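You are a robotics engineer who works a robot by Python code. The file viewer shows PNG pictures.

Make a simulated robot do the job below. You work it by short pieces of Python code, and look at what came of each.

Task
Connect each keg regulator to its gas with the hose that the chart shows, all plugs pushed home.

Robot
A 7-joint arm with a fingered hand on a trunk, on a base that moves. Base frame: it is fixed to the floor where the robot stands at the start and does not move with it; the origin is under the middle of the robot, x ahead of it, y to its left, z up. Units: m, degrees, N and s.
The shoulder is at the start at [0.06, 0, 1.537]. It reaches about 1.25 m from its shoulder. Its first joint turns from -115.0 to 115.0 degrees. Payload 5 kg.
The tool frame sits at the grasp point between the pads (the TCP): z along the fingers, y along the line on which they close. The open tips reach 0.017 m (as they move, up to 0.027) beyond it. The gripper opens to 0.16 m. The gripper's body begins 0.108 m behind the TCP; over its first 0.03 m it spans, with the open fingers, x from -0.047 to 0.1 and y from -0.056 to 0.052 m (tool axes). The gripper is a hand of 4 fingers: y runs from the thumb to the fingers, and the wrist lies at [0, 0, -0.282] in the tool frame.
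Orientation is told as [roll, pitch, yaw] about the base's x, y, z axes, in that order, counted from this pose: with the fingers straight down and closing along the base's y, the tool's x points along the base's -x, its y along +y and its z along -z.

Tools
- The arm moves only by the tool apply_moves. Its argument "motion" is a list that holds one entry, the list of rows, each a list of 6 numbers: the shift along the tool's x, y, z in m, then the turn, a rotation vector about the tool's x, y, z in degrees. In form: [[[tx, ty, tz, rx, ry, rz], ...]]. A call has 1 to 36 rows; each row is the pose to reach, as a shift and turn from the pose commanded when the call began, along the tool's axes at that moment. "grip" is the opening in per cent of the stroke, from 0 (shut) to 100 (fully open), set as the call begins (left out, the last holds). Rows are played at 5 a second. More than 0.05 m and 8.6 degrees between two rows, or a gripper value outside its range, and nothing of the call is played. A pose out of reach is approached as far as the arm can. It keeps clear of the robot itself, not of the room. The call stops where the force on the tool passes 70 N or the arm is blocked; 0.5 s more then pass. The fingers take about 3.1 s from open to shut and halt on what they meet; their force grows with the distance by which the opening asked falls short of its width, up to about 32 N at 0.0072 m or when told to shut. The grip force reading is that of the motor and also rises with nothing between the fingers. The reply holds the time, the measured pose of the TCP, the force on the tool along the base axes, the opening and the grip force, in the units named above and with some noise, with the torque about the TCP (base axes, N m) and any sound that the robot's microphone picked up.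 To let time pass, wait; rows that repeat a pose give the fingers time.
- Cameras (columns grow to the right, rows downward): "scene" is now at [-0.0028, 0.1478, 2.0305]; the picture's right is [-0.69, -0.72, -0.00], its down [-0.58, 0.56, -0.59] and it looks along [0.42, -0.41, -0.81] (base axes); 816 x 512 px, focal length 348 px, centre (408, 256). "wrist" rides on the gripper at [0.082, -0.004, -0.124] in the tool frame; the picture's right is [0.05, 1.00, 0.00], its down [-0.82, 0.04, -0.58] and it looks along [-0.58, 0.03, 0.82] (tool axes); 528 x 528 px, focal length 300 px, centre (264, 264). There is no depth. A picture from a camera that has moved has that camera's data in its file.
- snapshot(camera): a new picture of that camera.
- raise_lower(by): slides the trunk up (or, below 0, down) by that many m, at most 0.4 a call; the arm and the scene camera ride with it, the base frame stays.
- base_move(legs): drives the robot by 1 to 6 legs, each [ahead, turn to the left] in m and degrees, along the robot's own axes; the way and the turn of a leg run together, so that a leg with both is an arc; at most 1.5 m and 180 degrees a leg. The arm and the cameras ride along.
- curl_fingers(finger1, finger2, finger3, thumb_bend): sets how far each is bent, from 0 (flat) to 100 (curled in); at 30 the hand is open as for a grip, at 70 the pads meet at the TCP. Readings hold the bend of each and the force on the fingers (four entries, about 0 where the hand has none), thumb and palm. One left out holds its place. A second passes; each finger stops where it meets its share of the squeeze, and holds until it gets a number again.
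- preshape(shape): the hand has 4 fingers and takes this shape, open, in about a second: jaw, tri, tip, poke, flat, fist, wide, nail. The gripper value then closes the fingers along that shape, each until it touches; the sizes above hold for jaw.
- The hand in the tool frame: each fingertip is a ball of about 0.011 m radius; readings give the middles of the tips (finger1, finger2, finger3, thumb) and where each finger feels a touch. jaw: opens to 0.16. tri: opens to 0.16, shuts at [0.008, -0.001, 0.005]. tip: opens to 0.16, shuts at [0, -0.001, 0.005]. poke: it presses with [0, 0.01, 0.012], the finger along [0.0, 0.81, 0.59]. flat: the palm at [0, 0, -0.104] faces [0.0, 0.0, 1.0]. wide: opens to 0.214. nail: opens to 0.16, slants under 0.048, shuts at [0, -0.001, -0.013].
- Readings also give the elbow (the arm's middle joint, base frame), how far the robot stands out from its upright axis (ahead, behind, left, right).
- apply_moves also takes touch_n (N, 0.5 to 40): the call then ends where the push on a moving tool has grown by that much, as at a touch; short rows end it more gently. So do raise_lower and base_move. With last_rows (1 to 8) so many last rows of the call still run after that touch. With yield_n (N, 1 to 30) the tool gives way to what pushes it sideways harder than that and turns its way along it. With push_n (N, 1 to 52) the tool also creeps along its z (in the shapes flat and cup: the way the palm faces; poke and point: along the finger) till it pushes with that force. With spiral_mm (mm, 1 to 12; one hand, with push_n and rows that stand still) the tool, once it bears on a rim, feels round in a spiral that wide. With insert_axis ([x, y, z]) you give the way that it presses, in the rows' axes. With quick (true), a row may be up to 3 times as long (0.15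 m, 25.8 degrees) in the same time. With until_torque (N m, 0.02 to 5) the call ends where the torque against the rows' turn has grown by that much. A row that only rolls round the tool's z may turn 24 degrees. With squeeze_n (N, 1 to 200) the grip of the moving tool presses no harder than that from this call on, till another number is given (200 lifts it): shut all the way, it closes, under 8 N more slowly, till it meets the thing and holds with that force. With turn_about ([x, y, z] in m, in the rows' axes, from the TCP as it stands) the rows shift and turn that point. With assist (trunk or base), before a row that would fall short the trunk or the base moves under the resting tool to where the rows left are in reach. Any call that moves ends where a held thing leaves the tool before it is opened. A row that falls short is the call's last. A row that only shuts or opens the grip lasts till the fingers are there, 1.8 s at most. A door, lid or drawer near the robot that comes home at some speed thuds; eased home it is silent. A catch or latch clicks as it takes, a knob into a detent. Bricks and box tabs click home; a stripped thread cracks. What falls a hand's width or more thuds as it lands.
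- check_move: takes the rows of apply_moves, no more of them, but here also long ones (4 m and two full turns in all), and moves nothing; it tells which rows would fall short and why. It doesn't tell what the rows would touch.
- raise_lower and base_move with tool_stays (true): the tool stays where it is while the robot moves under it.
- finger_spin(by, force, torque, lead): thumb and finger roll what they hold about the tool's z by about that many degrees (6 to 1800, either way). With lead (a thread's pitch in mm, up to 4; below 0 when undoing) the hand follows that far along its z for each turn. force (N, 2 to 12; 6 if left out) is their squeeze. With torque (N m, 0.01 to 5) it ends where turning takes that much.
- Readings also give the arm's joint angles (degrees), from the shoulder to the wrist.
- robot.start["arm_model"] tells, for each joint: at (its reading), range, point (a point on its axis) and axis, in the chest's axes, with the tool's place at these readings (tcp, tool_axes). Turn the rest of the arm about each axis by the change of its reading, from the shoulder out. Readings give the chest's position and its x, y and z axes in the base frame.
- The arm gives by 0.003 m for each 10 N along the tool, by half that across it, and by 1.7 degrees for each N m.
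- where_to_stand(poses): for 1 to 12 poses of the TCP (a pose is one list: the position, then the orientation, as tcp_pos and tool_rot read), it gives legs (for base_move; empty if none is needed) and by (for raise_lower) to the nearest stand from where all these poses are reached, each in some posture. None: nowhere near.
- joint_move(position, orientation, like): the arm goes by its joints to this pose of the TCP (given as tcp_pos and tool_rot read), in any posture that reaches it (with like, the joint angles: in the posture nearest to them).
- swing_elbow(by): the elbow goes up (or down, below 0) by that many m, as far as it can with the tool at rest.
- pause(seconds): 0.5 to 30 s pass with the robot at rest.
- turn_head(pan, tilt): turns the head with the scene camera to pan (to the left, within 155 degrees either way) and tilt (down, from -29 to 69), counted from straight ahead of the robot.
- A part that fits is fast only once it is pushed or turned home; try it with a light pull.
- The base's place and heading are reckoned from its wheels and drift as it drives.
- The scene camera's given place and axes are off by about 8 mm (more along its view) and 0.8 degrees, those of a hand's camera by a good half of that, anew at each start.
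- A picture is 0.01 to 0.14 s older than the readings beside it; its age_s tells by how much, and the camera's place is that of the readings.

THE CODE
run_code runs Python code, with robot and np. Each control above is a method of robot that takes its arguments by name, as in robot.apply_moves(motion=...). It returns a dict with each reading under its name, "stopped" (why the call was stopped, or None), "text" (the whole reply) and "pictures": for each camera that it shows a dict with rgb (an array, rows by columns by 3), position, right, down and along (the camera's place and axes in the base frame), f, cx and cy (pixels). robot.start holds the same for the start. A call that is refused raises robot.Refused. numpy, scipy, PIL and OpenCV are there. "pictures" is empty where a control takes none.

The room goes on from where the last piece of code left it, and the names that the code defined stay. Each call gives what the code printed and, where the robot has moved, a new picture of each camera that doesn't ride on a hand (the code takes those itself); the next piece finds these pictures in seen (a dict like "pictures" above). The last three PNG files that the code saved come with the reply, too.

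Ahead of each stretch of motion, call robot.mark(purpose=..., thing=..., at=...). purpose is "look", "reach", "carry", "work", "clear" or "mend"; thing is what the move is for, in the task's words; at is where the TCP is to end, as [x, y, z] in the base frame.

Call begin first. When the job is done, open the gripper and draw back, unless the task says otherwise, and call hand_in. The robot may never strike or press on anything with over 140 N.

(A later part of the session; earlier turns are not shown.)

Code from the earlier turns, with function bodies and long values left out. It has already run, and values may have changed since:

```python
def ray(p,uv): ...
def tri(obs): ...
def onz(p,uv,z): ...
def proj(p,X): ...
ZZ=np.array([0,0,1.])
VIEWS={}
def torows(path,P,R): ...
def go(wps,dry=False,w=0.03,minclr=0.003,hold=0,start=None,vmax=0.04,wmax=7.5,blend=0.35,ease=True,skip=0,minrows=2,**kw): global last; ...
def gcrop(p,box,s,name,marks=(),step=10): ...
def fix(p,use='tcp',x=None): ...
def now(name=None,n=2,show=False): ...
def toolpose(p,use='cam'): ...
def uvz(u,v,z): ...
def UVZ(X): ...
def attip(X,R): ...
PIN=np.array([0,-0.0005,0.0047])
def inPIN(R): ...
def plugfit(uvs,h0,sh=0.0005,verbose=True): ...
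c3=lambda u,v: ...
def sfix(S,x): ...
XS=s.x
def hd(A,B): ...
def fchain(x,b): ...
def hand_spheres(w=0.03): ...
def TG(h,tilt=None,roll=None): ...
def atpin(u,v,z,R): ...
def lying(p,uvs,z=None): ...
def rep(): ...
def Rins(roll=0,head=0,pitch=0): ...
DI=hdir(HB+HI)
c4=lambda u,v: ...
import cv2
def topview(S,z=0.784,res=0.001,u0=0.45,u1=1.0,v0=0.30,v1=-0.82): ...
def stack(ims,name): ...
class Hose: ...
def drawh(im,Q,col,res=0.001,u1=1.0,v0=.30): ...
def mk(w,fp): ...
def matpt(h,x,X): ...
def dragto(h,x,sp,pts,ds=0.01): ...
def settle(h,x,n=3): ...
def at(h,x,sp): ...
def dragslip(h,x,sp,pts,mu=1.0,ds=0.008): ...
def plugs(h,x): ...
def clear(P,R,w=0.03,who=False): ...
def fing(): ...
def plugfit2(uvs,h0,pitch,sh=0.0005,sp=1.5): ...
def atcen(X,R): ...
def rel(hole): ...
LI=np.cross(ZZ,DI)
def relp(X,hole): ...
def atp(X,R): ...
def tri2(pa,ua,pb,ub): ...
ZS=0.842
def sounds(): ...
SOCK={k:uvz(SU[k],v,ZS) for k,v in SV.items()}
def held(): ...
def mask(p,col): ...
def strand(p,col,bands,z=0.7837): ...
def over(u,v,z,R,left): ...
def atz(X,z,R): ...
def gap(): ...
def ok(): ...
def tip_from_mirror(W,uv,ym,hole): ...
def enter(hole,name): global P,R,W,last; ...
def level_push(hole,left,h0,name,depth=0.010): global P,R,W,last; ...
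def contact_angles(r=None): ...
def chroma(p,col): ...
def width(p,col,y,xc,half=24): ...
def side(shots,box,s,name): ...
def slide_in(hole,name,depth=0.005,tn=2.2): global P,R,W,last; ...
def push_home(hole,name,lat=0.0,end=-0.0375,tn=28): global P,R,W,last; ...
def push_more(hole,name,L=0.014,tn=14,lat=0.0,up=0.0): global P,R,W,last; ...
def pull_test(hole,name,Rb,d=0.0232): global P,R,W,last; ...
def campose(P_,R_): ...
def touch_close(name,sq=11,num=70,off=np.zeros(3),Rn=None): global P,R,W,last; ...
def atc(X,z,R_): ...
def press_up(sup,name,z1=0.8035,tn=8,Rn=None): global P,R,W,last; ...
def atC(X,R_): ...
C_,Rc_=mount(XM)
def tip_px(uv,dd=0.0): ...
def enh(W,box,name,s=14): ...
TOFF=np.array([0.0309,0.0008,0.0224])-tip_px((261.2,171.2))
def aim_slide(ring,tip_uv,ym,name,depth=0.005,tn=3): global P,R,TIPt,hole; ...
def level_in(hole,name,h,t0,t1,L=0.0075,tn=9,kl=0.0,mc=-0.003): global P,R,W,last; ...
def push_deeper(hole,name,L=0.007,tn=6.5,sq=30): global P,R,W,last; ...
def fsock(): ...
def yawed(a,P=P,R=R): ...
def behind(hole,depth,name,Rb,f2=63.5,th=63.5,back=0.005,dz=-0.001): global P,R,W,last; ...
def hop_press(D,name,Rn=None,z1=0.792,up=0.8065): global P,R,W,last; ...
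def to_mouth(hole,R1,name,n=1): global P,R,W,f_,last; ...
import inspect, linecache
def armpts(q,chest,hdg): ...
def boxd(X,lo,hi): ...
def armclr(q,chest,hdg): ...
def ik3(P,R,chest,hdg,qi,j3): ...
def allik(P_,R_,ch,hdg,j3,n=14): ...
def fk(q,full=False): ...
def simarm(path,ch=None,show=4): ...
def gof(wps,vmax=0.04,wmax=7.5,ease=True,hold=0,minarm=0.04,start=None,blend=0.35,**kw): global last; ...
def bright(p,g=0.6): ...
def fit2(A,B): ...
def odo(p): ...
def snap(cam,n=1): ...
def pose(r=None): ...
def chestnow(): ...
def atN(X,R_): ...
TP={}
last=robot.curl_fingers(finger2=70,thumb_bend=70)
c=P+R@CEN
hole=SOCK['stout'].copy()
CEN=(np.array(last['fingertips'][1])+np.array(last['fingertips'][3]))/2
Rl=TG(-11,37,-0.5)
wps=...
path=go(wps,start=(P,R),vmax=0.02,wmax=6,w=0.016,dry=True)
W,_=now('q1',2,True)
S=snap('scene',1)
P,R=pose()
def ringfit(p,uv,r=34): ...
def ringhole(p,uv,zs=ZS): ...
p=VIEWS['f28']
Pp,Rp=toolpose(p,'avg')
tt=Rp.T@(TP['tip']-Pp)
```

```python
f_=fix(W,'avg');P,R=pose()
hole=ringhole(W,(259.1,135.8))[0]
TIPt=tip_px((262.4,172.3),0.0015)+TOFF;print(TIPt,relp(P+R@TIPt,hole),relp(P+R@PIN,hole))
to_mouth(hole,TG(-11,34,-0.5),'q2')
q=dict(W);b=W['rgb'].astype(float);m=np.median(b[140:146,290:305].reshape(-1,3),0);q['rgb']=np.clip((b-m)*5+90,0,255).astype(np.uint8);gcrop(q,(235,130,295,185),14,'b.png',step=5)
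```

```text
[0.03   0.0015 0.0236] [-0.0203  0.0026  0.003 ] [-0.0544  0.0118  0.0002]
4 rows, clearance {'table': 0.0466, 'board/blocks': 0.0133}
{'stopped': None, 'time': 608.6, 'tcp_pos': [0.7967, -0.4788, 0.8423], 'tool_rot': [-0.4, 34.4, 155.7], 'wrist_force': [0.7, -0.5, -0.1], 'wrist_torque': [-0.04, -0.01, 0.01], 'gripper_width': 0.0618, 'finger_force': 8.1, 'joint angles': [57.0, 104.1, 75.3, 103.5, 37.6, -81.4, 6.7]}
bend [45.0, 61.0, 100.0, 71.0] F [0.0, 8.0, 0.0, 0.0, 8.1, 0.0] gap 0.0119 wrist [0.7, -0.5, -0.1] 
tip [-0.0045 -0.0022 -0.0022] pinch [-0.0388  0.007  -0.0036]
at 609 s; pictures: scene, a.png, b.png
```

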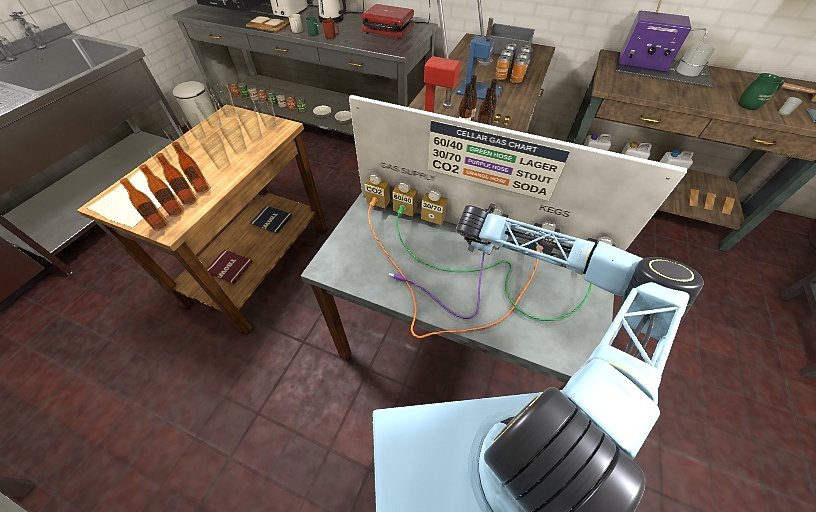

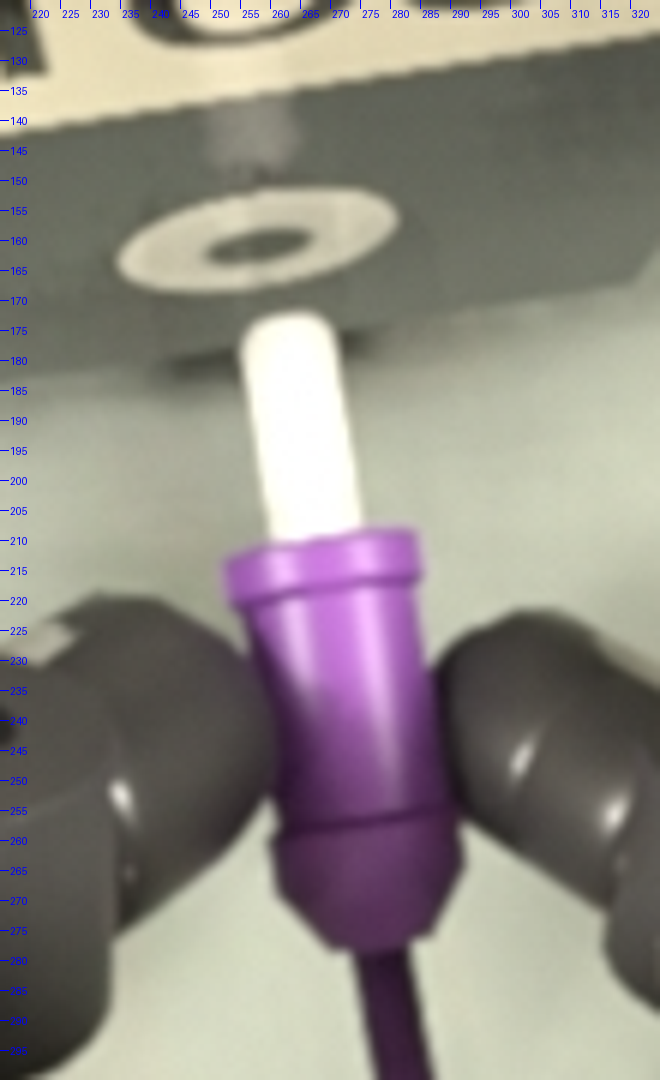

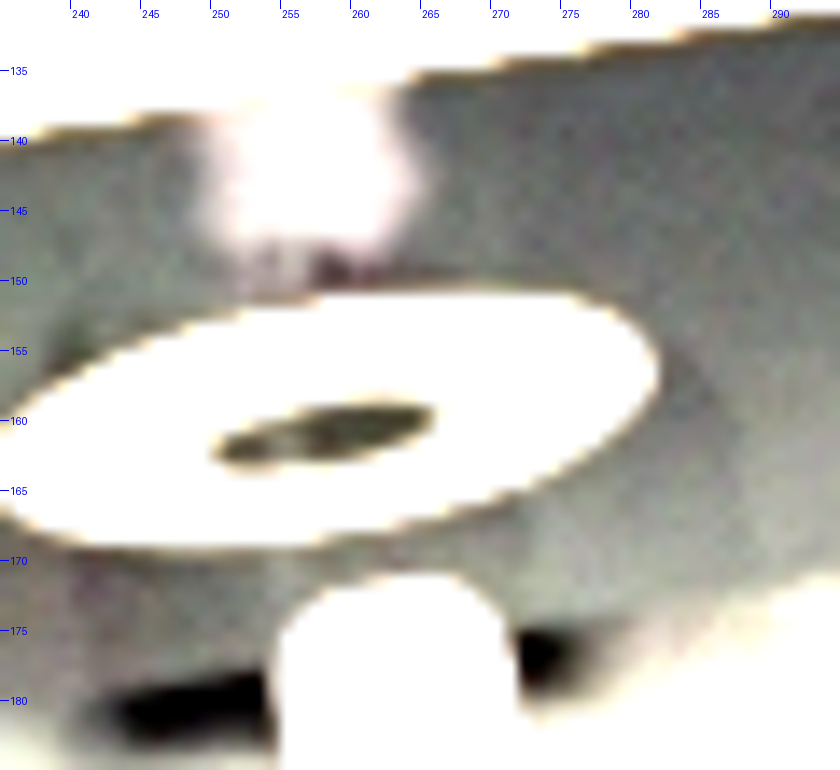

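```python
h2,cpx,w_,hh,dz=ringhole(W,(258.2,160.5));print(relp(h2,hole),cpx,w_,hh)
for ym in (147,148.3,149.5):print(ym,relp(tip_from_mirror(W,(263,172.3),ym,h2),h2))
Pa,Ra=toolpose(W,'avg');print('prior avg',relp(Pa+Ra@TIPt,h2),'tcp',relp(P+R@TIPt,h2))
```

```text
[ 0.0011 -0.0013  0.    ] [257.9195 160.5391] 0.023430635623333432 0.02426159563319652
147 [-0.0063 -0.0016  0.0006]
148.3 [-0.0061 -0.0017 -0.0004]
149.5 [-0.0058 -0.0017 -0.0014]
prior avg [-0.006  -0.0005 -0.0023] tcp [-0.0056 -0.001  -0.0022]
at 609 s; pictures: none, as the robot has not moved
```

```python
hole=h2
tip=hole-0.0057*DI-0.0016*LI-0.0031*ZZ;TIPt=R.T@(tip-P)
last=robot.apply_moves(motion=[torows([(P+0.0016*LI+0.0031*ZZ+k*DI,R) for k in (0.001,0.002)],P,R)],touch_n=2.5);print(last['stopped']);fing()
P,R=pose();print('tip',relp(P+R@TIPt,hole),'pinch',relp(P+R@PIN,hole))
W,st=now('q3',2);f_=fix(W,'avg')
gcrop(W,(215,120,325,230),7,'a.png',step=5)
q=dict(W);b=W['rgb'].astype(float);m=np.median(b[140:146,290:305].reshape(-1,3),0);q['rgb']=np.clip((b-m)*3+90,0,255).astype(np.uint8);gcrop(q,(235,130,295,185),14,'b.png',step=5)
```

```text
None
bend [45.0, 61.0, 100.0, 71.0] F [0.0, 8.2, 0.0, 0.1, 8.3, 0.1] gap 0.0119 wrist [0.1, 0.2, -0.1] 
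tip [-0.0051 -0.001   0.0011] pinch [-0.0393  0.0089  0.0006]
at 610 s; pictures: scene, a.png, b.png
```

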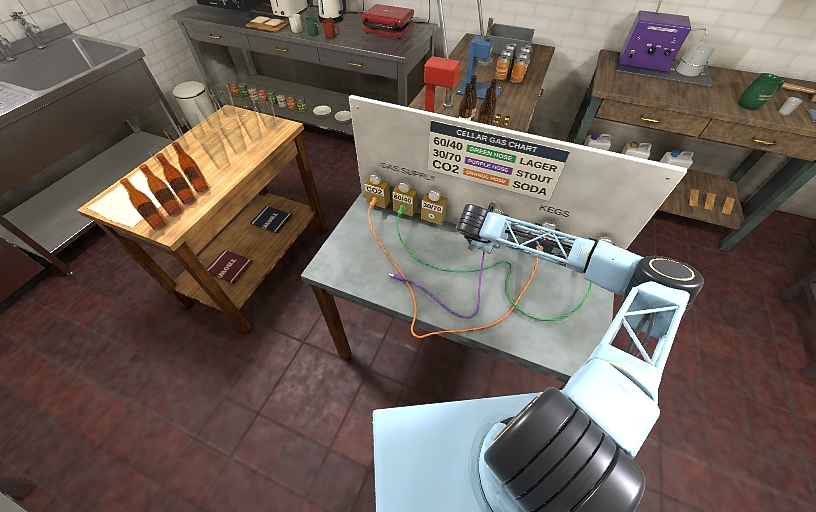

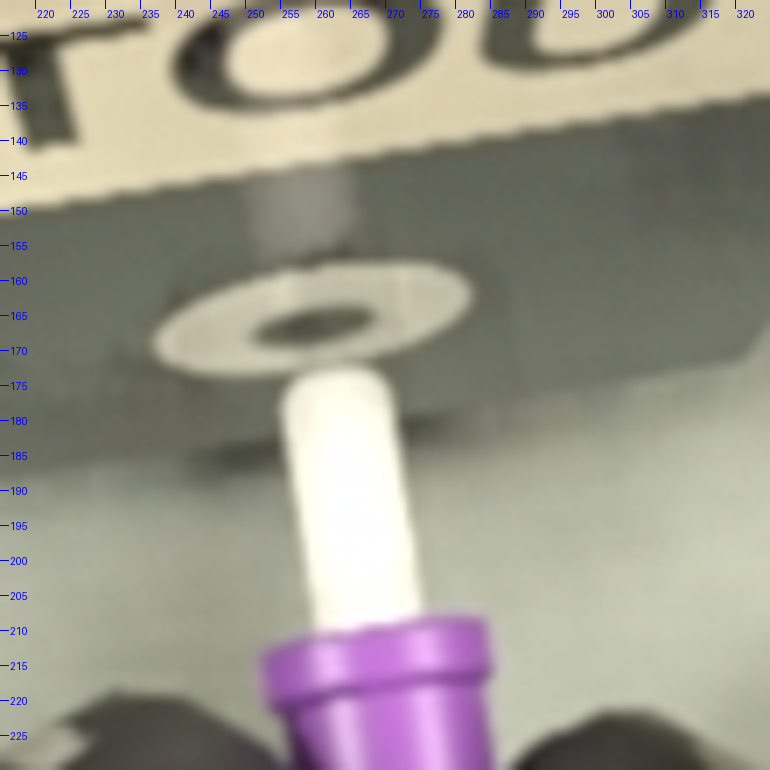

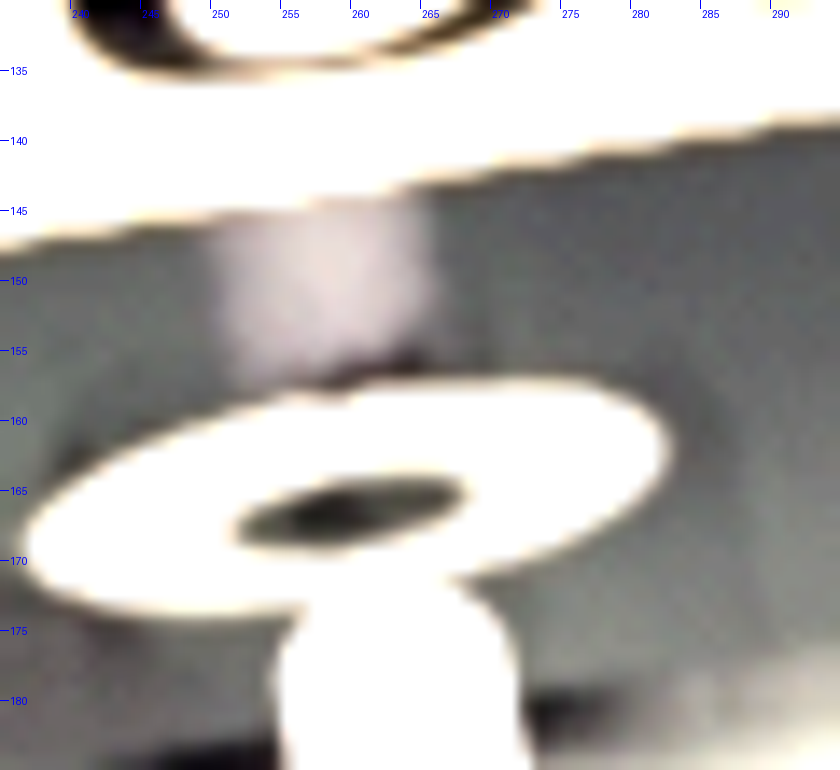

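```python
h2,cpx,w_,hh,dz=ringhole(W,(259.7,166));print(relp(h2,hole),cpx,w_,hh)
for ym in (155.5,156.5,157.5):print(ym,relp(tip_from_mirror(W,(263,172.3),ym,h2),h2))
print('prior',relp(P+R@TIPt,h2))
```

```text
[-0.0064 -0.0139  0.    ] [288.3681 173.6861] 0.03253548519447162 0.06816174763815708
155.5 [-0.0025  0.0141  0.018 ]
156.5 [-0.0025  0.0141  0.018 ]
157.5 [-0.0025  0.0141  0.018 ]
prior [0.0013 0.013  0.0011]
at 610 s; pictures: none, as the robot has not moved
```

```python
h2=onz(f_,(259.7,166.0),ZS);print(relp(h2,hole))
for ym in (155.5,156.5,157.5):print(ym,relp(tip_from_mirror(W,(263,172.3),ym,h2),h2))
print('prior',relp(P+R@TIPt,h2))
```

```text
[-0.0003  0.0001  0.    ]
155.5 [-0.0043 -0.001   0.003 ]
156.5 [-0.0041 -0.001   0.0022]
157.5 [-0.0038 -0.0011  0.0012]
prior [-0.0048 -0.0011  0.0011]
at 610 s; pictures: none, as the robot has not moved
```

```python
robot.mark(purpose='work',thing='purple plug into the STOUT socket',at=[float(x) for x in P+0.009*DI])
aim_slide((259.7,166.0),(263,172.3),156.3,'q4',depth=0.0048);print(fsock())
```

```text
hole moved [-0.0003  0.0001  0.    ]
mirror [-0.0041 -0.001   0.0022] prior [-0.0048 -0.0011  0.0011] -0.0005099999999999997
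None
bend [45.0, 61.0, 100.0, 71.0] F [0.0, 8.2, 0.1, 0.0, 7.8, 0.0] gap 0.0119 wrist [-0.6, 0.5, 0.1] 
tip [0.0047 0.0028 0.0007] pinch [-0.0306  0.0125  0.0017]
[-0.7  0.4  0.1]
at 611 s; pictures: scene, b.png
```

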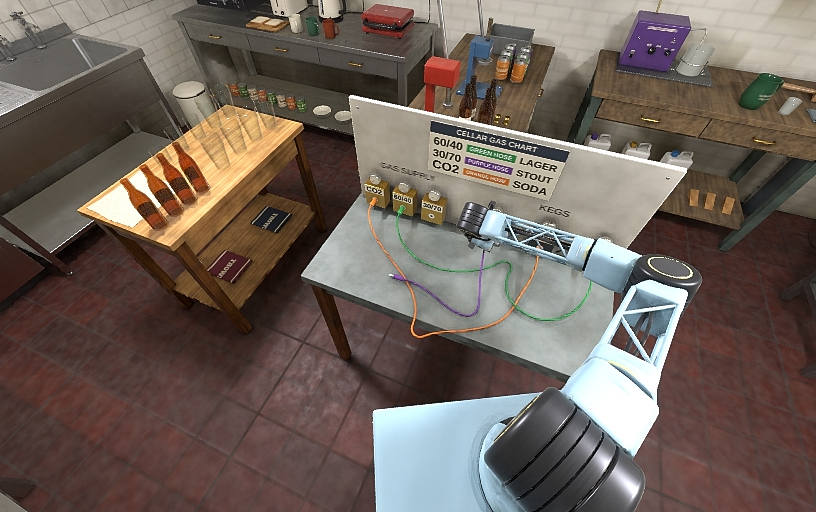

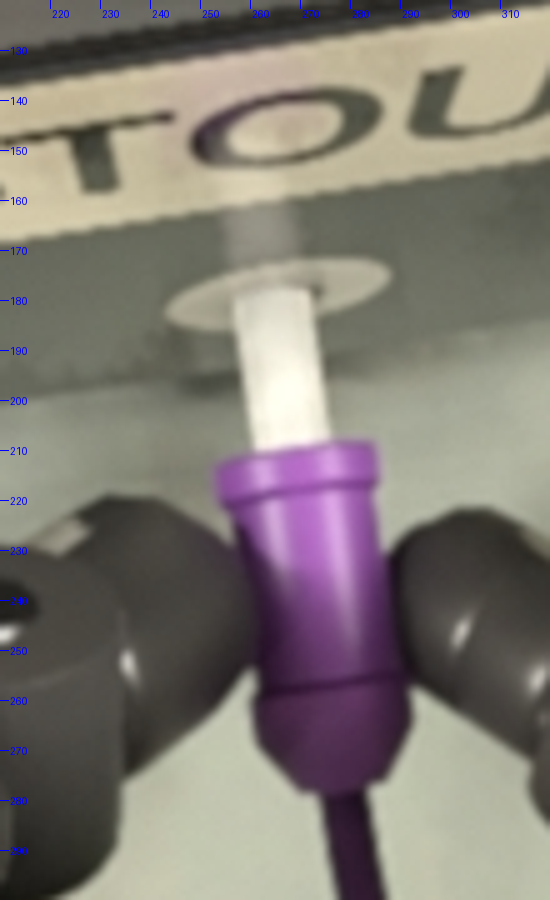

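```python
P,R=pose()
path=[(P+0.0013*k*DI-0.0007*min(k/2,1)*LI,R) for k in range(1,10)]
print(clear(*path[-1],0.016,True),clear(*path[5],0.016,True))
assert clear(*path[-1],0.016)['board/blocks']>-0.003
robot.mark(purpose='work',thing='purple plug into the STOUT socket',at=[float(x) for x in path[-1][0]])
last=robot.apply_moves(motion=[torows(path,P,R)],touch_n=7.5);print(last['stopped'],sounds());fing()
P,R=pose();print('tip',relp(P+R@TIPt,hole),'pinch',relp(P+R@PIN,hole),fsock())
W,_=now('q5',1,True);gcrop(W,(200,130,320,310),5,'b.png')
```

```text
nearest (array([0.03  , 0.0585, 0.0109]), 0.012) [ 0.9176 -0.3532  0.8553]
nearest (array([0.03  , 0.0585, 0.0109]), 0.012) [ 0.9137 -0.3533  0.8553]
{'table': 0.049546048019129554, 'board/blocks': 0.000725051709733129} {'table': 0.049546048019129554, 'board/blocks': 0.0014170470296011178}
None []
bend [45.0, 61.0, 100.0, 72.0] F [0.1, 8.5, 0.0, 0.0, 8.5, 0.1] gap 0.0135 wrist [-4.7, 0.3, -0.1] 
tip [ 0.0138  0.0005 -0.0003] pinch [-0.0216  0.0103  0.0009] [-4.7 -0.6 -0.1]
at 613 s; pictures: scene, w.png, b.png
```

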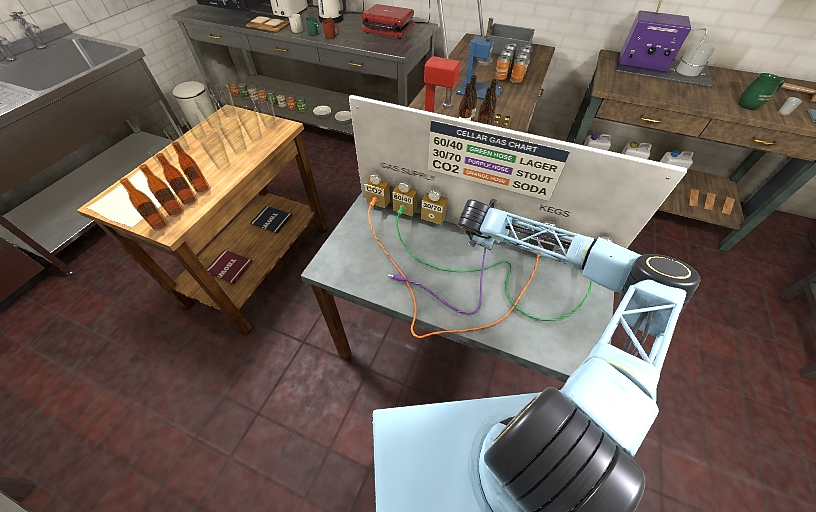

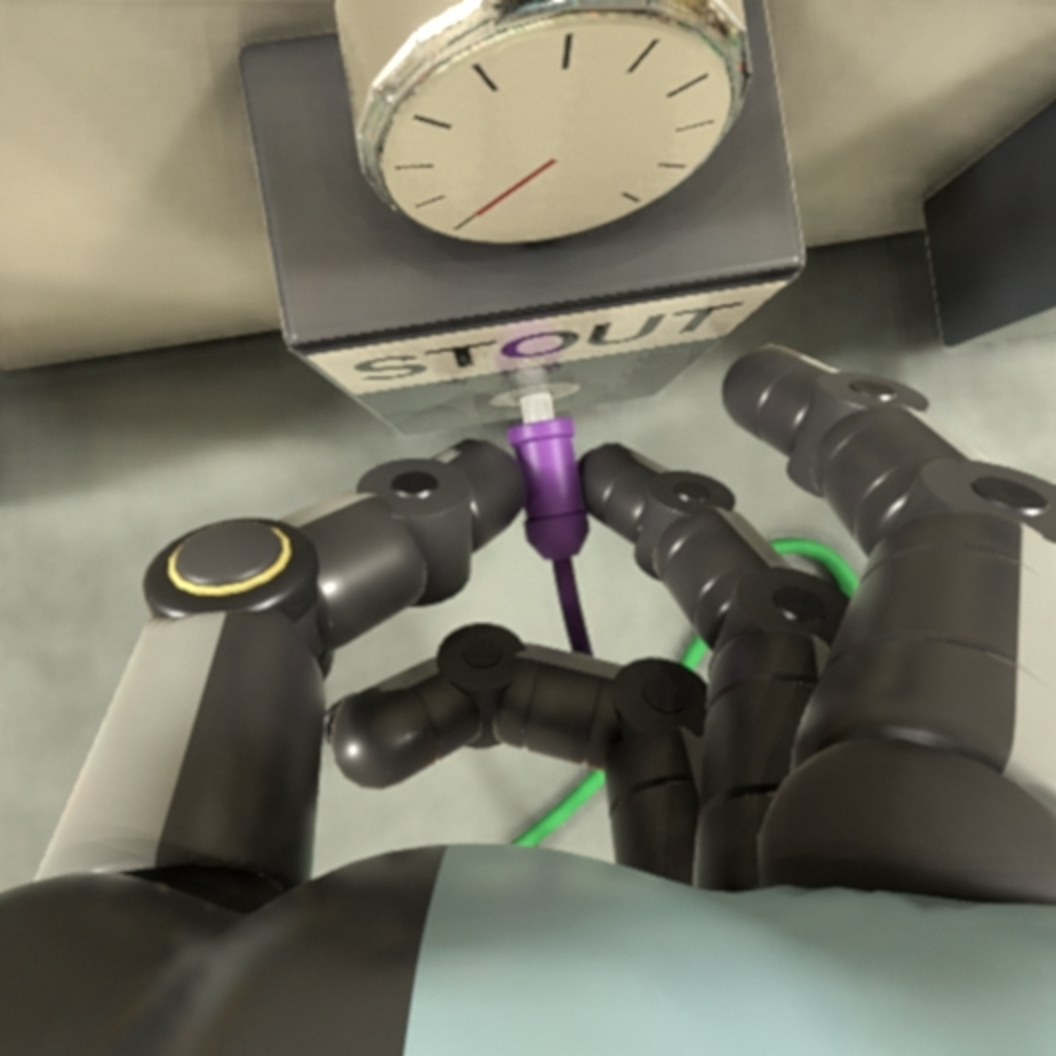

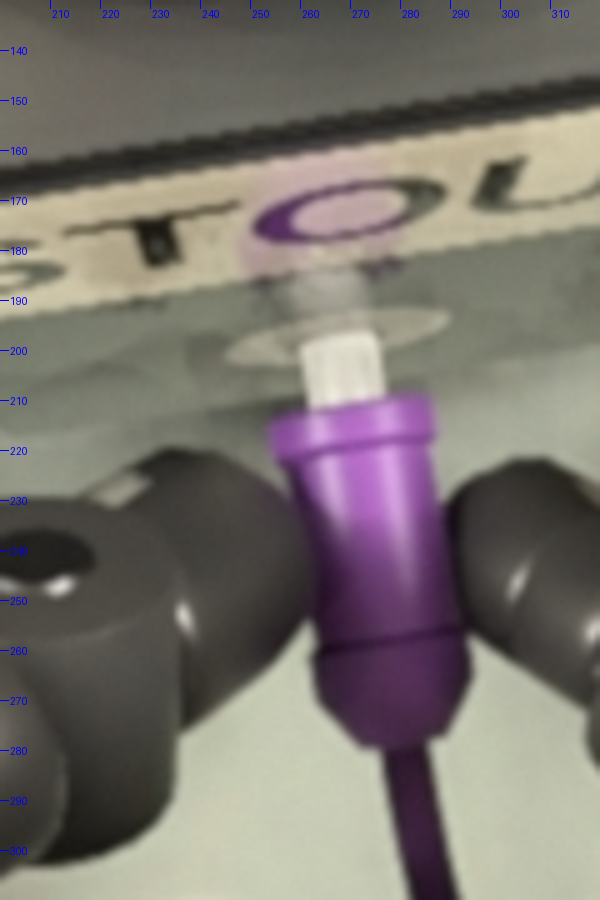

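```python
P,R=pose()
last=robot.apply_moves(motion=[torows([(P+0.0012*k*DI,R) for k in range(1,3)],P,R)],touch_n=4);print(last['stopped'],sounds());fing()
P,R=pose();print('pinch',relp(P+R@PIN,hole),fsock());Fp=-fsock()[0]
W,_=now('q6',1);gcrop(W,(200,130,320,310),5,'b.png')
back=float(np.clip(Fp*0.0005,0.002,0.005))
last=robot.apply_moves(motion=[torows([(P-back*DI,R)],P,R)]);fing()
W,_=now('q7',1);gcrop(W,(200,130,320,310),5,'c.png')
behind(hole,0.0135,'q8',TG(0,33,-0.5),58.5,66,back=0.006,dz=0.001)
```

```text
None []
bend [45.0, 61.0, 100.0, 72.0] F [0.0, 8.4, 0.1, 0.0, 9.0, 0.0] gap 0.0135 wrist [-7.9, 2.7, -1.0] 
pinch [-0.0191  0.0119  0.0002] [-8.3  1.2 -1. ]
bend [45.0, 61.0, 100.0, 72.0] F [0.0, 7.9, 0.0, 0.1, 9.3, 0.0] gap 0.0135 wrist [1.1, 1.6, -0.2] 
bend [45.0, 56.0, 100.0, 66.0] F [0.0, 0.0, 0.0, 0.0, 0.1, 0.2] gap 0.0358 wrist [0.8, -0.5, -0.1] 
5 rows, clearance {'table': 0.0487, 'board/blocks': 0.0027}
{'stopped': None, 'time': 617.4, 'tcp_pos': [0.788, -0.4871, 0.8469], 'tool_rot': [-0.7, 32.6, 166.8], 'wrist_force': [0.4, -0.2, 0.3], 'wrist_torque': [0.0, 0.01, -0.02], 'gripper_width': 0.0721, 'finger_force': 0.0, 'joint angles': [61.8, 101.9, 74.0, 106.8, 40.5, -73.3, -3.9]}
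bend [45.0, 58.0, 100.0, 66.0] F [0.0, 0.1, 0.0, 0.0, 0.1, 0.0] gap 0.0346 wrist [0.4, -0.2, 0.3] 
pinch [-0.0465 -0.0013  0.0009]
at 617 s; pictures: scene, b.png, c.png, a.png
```

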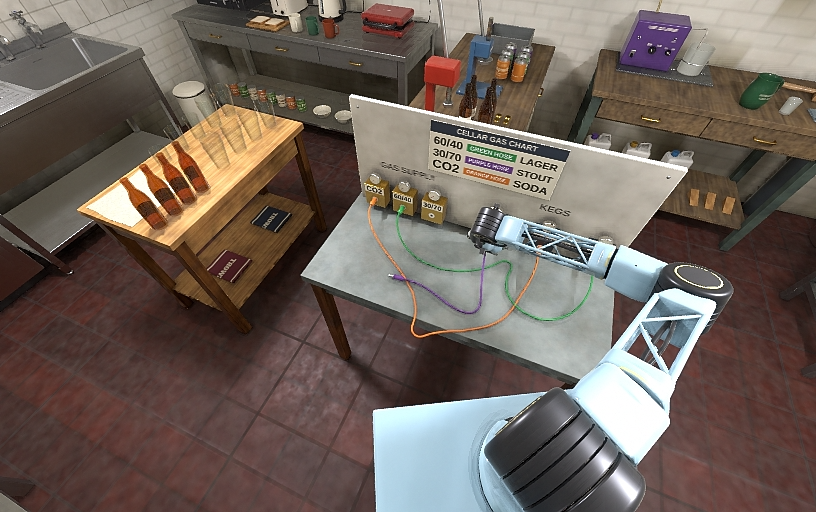

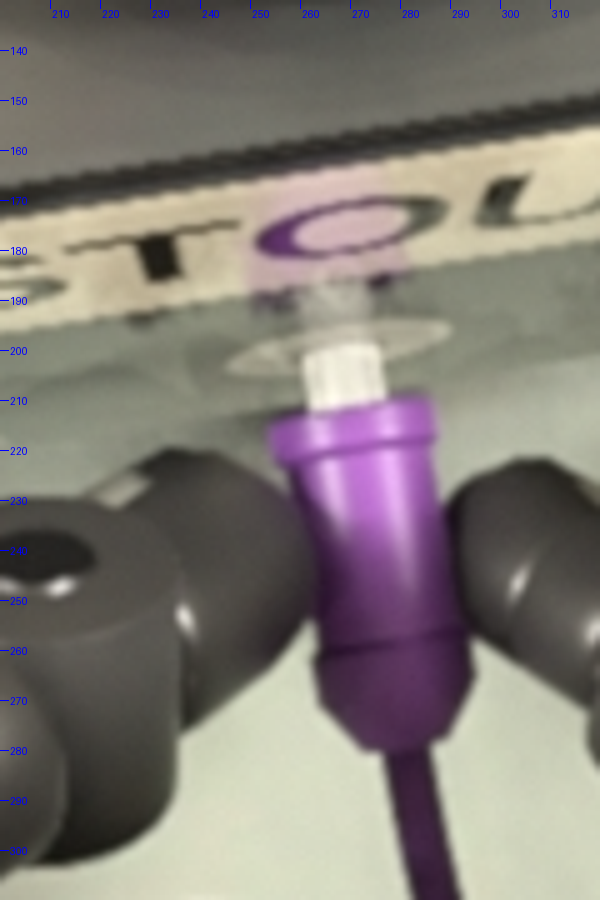

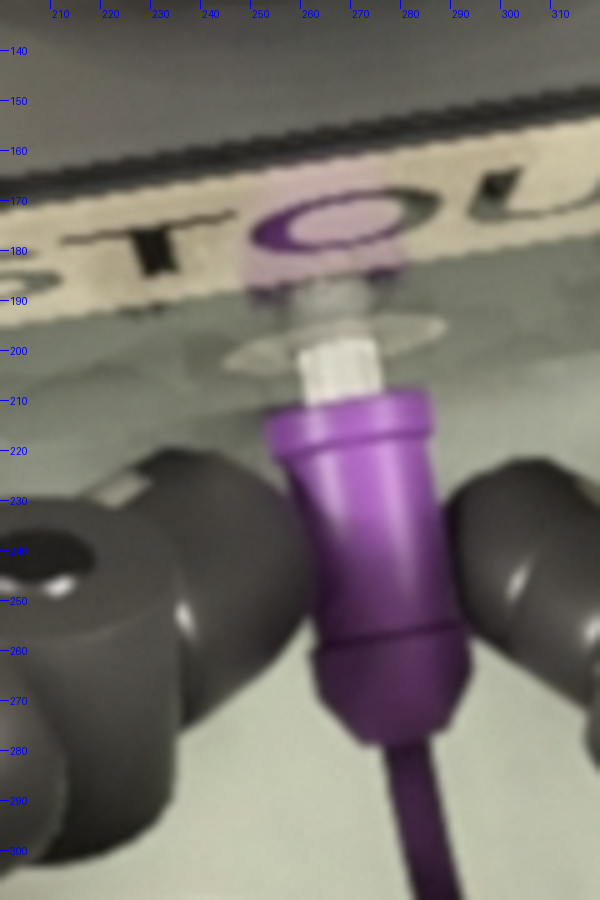

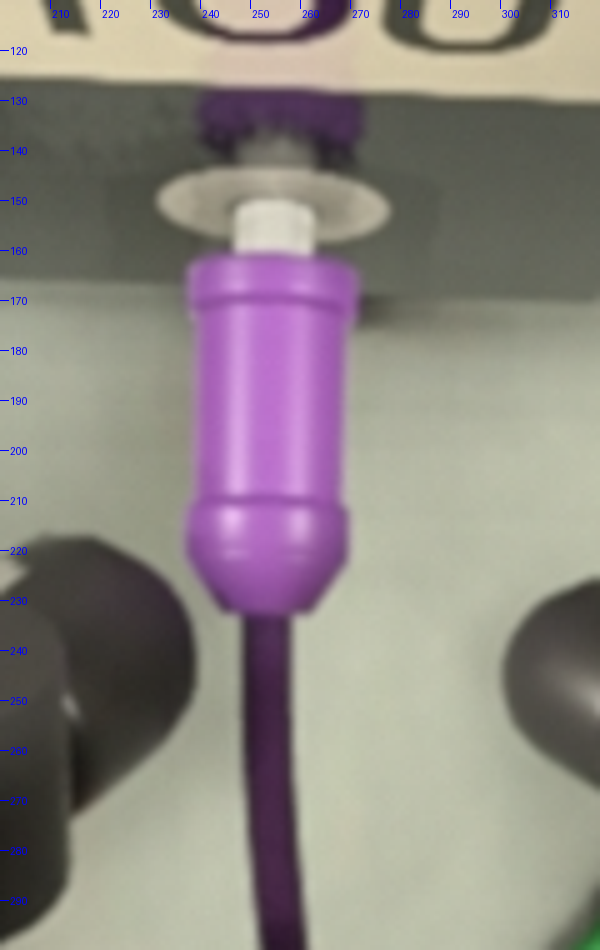

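```python
P,R=pose();e=relp(P+R@PIN,hole)
last=robot.apply_moves(motion=[torows([(P+0.0005*LI+(0.0003-e[2])*ZZ,R)],P,R)])
last=robot.curl_fingers(finger2=71.5,thumb_bend=70);fing();print(last.get('touch'),last['fingertips'])
P,R=pose();print('pinch',relp(P+R@PIN,hole),fsock())
W,_=now('q9',1);gcrop(W,(200,120,320,300),5,'a.png');gcrop(VIEWS['o23'],(200,120,320,300),5,'b.png')
```

```text
bend [45.0, 69.0, 100.0, 69.0] F [0.0, 2.3, 0.0, 0.0, 3.0, 0.1] gap 0.005 wrist [-1.1, 0.7, 0.1] 
[None, [0.0051, 0.0048, 0.009], None, [0.0049, -0.0055, 0.0097]] [[0.0295, 0.061, 0.0074], [0.0003, 0.0118, 0.0061], [-0.0309, -0.0254, -0.0532], [-0.0006, -0.0152, 0.0038]]
pinch [-0.0462  0.0004  0.0006] [-0.3  0.9  0.2]
at 619 s; pictures: scene, a.png, b.png
```

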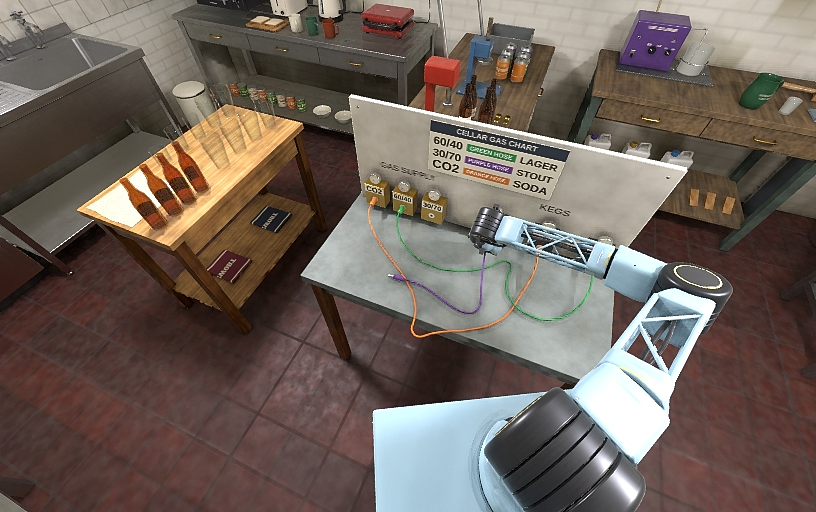

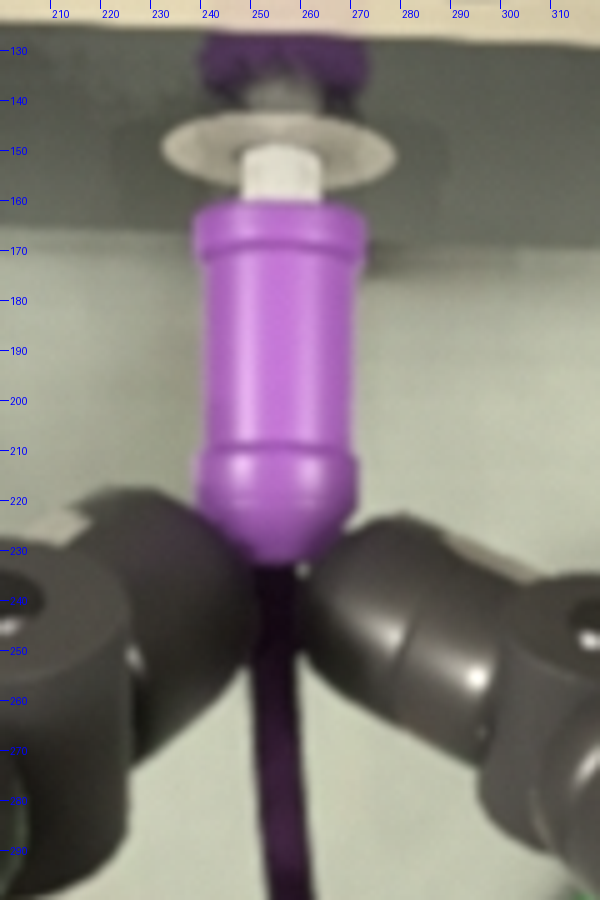

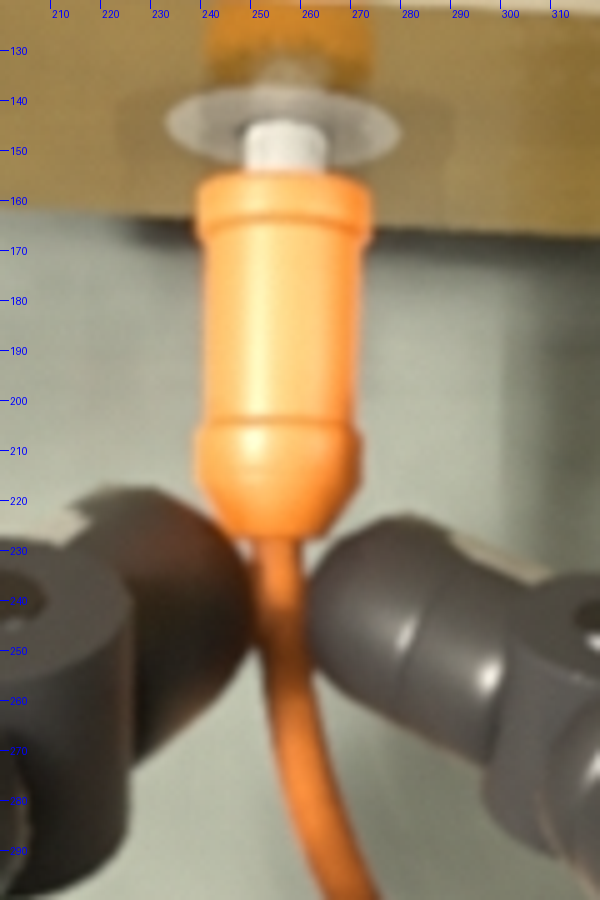

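```python
robot.mark(purpose='work',thing='push the purple plug home in STOUT',at=[float(x) for x in P+0.008*DI])
P,R=pose()
path=[(P+0.0001*ZZ+d*DI,R) for d in np.arange(0.002,0.0221,0.002)]
last=robot.apply_moves(motion=[torows(path,P,R)],touch_n=27);print(last['stopped'],sounds());fing()
P,R=pose();print('pinch',relp(P+R@PIN,hole),fsock())
W,_=now('q10',1);gcrop(W,(200,120,320,300),5,'a.png')
```

```text
stopped in row 11: the force on the tool changed by as much as was asked; the commanded pose now lies on the row's line, as far along as the tool got ['heard: snap']
bend [45.0, 71.0, 100.0, 64.0] F [0.0, 6.4, 0.1, 0.1, 0.0, 0.0] gap 0.0044 wrist [-5.6, -6.3, 0.3] 
pinch [-0.0383  0.0002 -0.0004] [-4.3 -7.2  0.3]
at 622 s; pictures: scene, a.png
```

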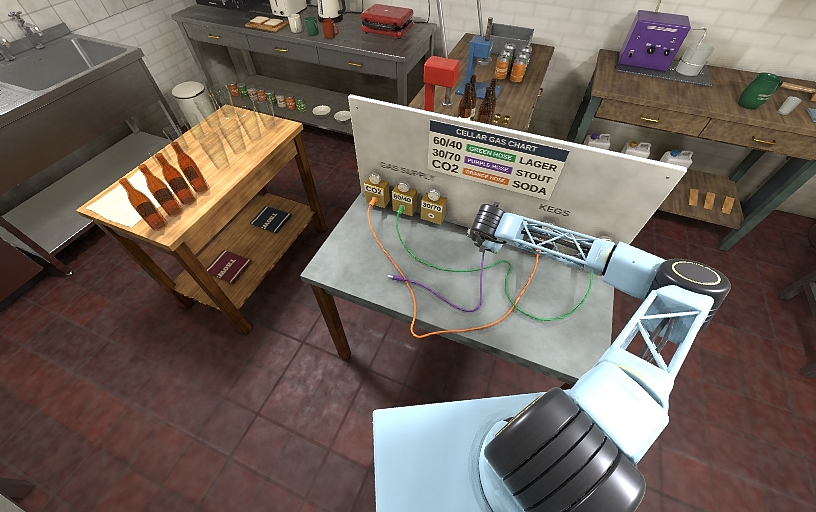

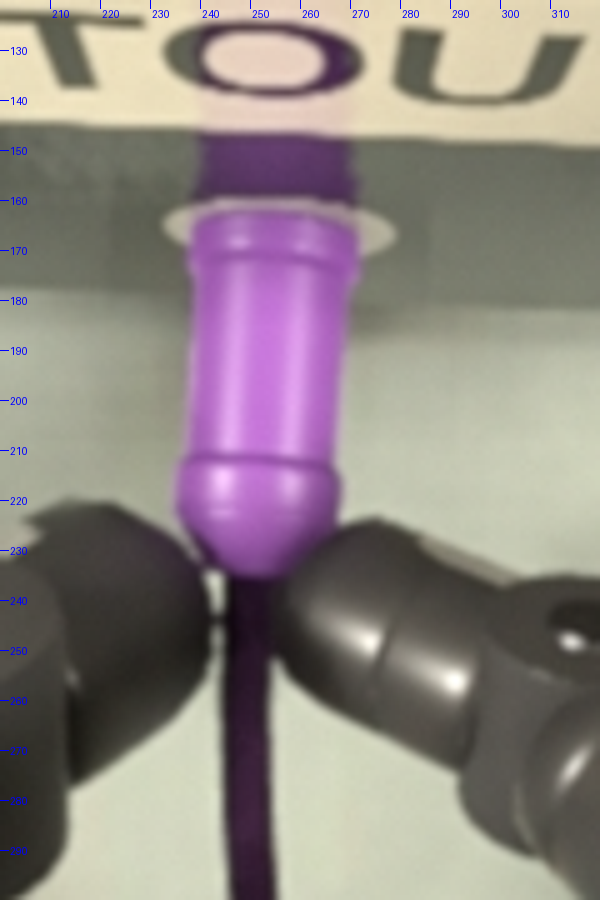

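```python
pull_test(hole,'q11',TG(-5,35,-0.5),d=0.0235);print(fsock())
S=snap('scene',3);topview(S).save('t.png')
```

```text
bend [45.0, 64.0, 100.0, 64.0] F [0.1, 0.0, 0.1, 0.1, 0.0, 0.0] gap 0.0277 wrist [1.2, 0.5, 0.7] 
3 rows, clearance {'table': 0.0473, 'board/blocks': 0.0073}
{'stopped': None, 'time': 624.2, 'tcp_pos': [0.8102, -0.4902, 0.8475], 'tool_rot': [-0.8, 34.8, 161.5], 'wrist_force': [0.8, 1.0, 0.9], 'wrist_torque': [0.01, 0.0, 0.01], 'gripper_width': 0.0762, 'finger_force': 0.1, 'joint angles': [59.2, 102.1, 74.2, 103.6, 38.5, -75.3, 1.1]}
bend [45.0, 66.0, 100.0, 67.0] F [0.0, 11.1, 0.1, 0.0, 12.6, 0.0] gap 0.0137 wrist [1.2, 1.3, -0.4] 
pinch [-0.0233  0.0004  0.0016]
stopped in row 4: the force on the tool changed by as much as was asked; the commanded pose now lies on the row's line, as far along as the tool got []
bend [45.0, 66.0, 100.0, 67.0] F [0.0, 10.7, 0.0, 0.0, 12.5, 0.1] gap 0.0127 wrist [2.6, 1.2, 0.6] 
pinch [-0.0233  0.0001  0.0012]
[2.3 1.7 0.6]
at 627 s; pictures: scene, a.png, t.png
```

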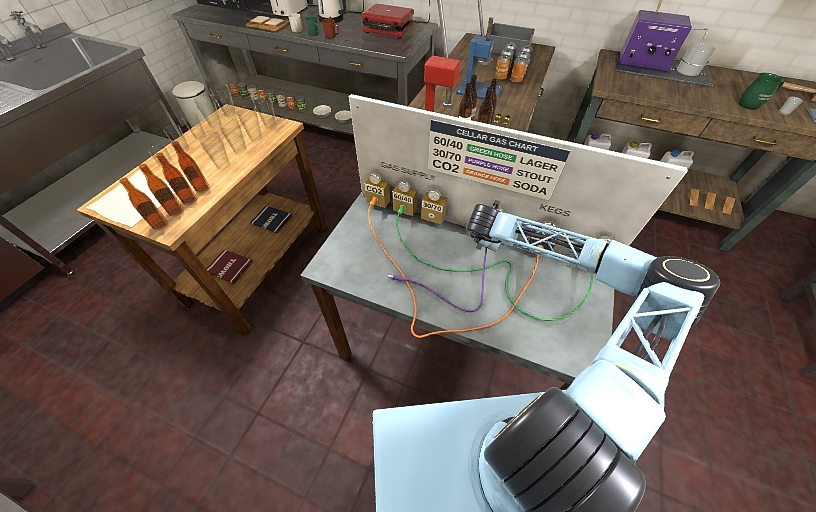

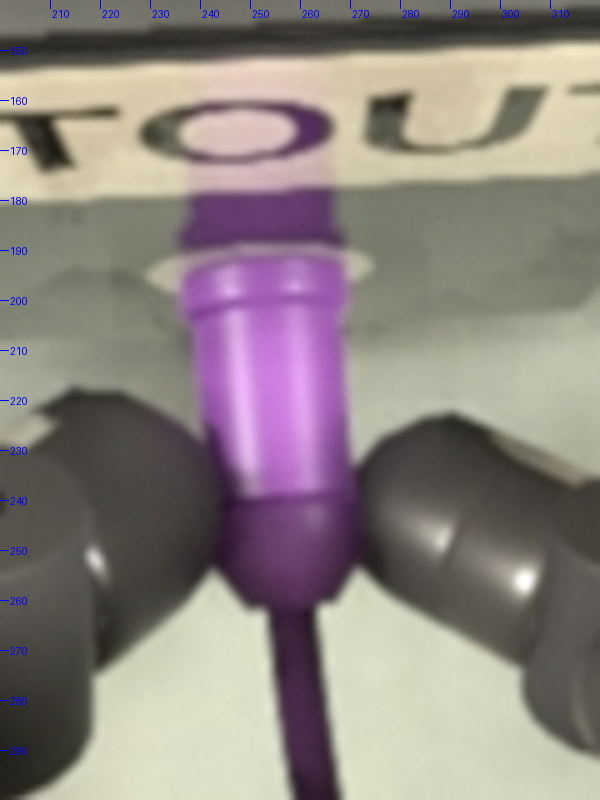

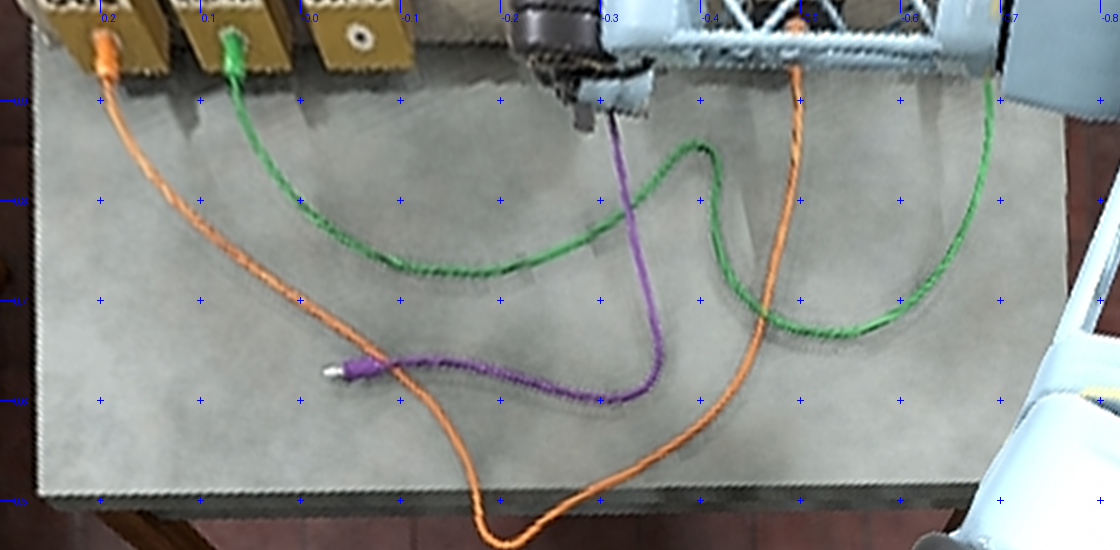

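```python
holeS=hole.copy()
robot.mark(purpose='clear',thing='purple plug in STOUT',at=[float(x) for x in atp(hole-0.06*DI+0.03*ZZ,TG(-5,36,-1))[0]])
last=robot.curl_fingers(finger2=63.5,thumb_bend=63.5);fing()
P,R=pose()
tgt=atpin(0.636,-0.078,0.835,TG(92,40,-1))
wps=[atp(hole-0.05*DI+0.03*ZZ,TG(-3,36,-1)),atpin(0.76,-0.21,0.885,TG(35,38,-1)),tgt]
path=go(wps,start=(P,R),vmax=0.04,wmax=8,w=0.028,dry=True);simarm(path,show=5)
robot.mark(purpose='reach',thing='second purple hose plug',at=[float(x) for x in tgt[0]])
go(wps,start=(P,R),vmax=0.04,wmax=8,w=0.028,squeeze_n=11);fing()
W,_=now('q12',3,True);gcrop(W,(180,130,340,330),5,'a.png')
```

```text
bend [45.0, 63.0, 100.0, 62.0] F [0.0, 0.1, 0.0, 0.1, 0.1, 0.0] gap 0.0308 wrist [0.3, -0.6, 0.5] 
15 rows, clearance {'table': 0.0406, 'board/blocks': 0.0134}
every row is in reach
fingertips at the last pose, as now bent (base frame): [[0.675, -0.2, 0.85], [0.634, -0.215, 0.832], [0.574, -0.266, 0.859], [0.582, -0.207, 0.835]]
0 [ 60. 101.  74. 107.  38. -76.   2.] 0.0 0.041 [ 0.59 -0.73  1.19]
5 [ 64.  97.  70. 121.  36. -60. -15.] 0.0 0.063 [ 0.58 -0.76  1.23]
10 [ 57.  88.  60. 118.  46. -30. -42.] 0.0 0.036 [ 0.61 -0.71  1.3 ]
14 [ 41.  76.  45. 112.  54.  -4. -53.] 0.0 0.016 [ 0.64 -0.58  1.39]
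15 rows, clearance {'table': 0.0406, 'board/blocks': 0.0134}
{'stopped': None, 'time': 630.9, 'tcp_pos': [0.6099, -0.2145, 0.8372], 'tool_rot': [-0.8, 39.8, -101.9], 'wrist_force': [-0.2, -0.2, 0.3], 'wrist_torque': [-0.02, 0.02, 0.01], 'gripper_width': 0.0779, 'finger_force': 0.1, 'joint angles': [41.6, 77.7, 46.4, 112.1, 57.6, -6.2, -57.7]}
bend [45.0, 63.0, 100.0, 62.0] F [0.1, 0.1, 0.1, 0.0, 0.0, 0.0] gap 0.0298 wrist [-0.2, -0.2, 0.3]
at 631 s; pictures: scene, w.png, a.png
```

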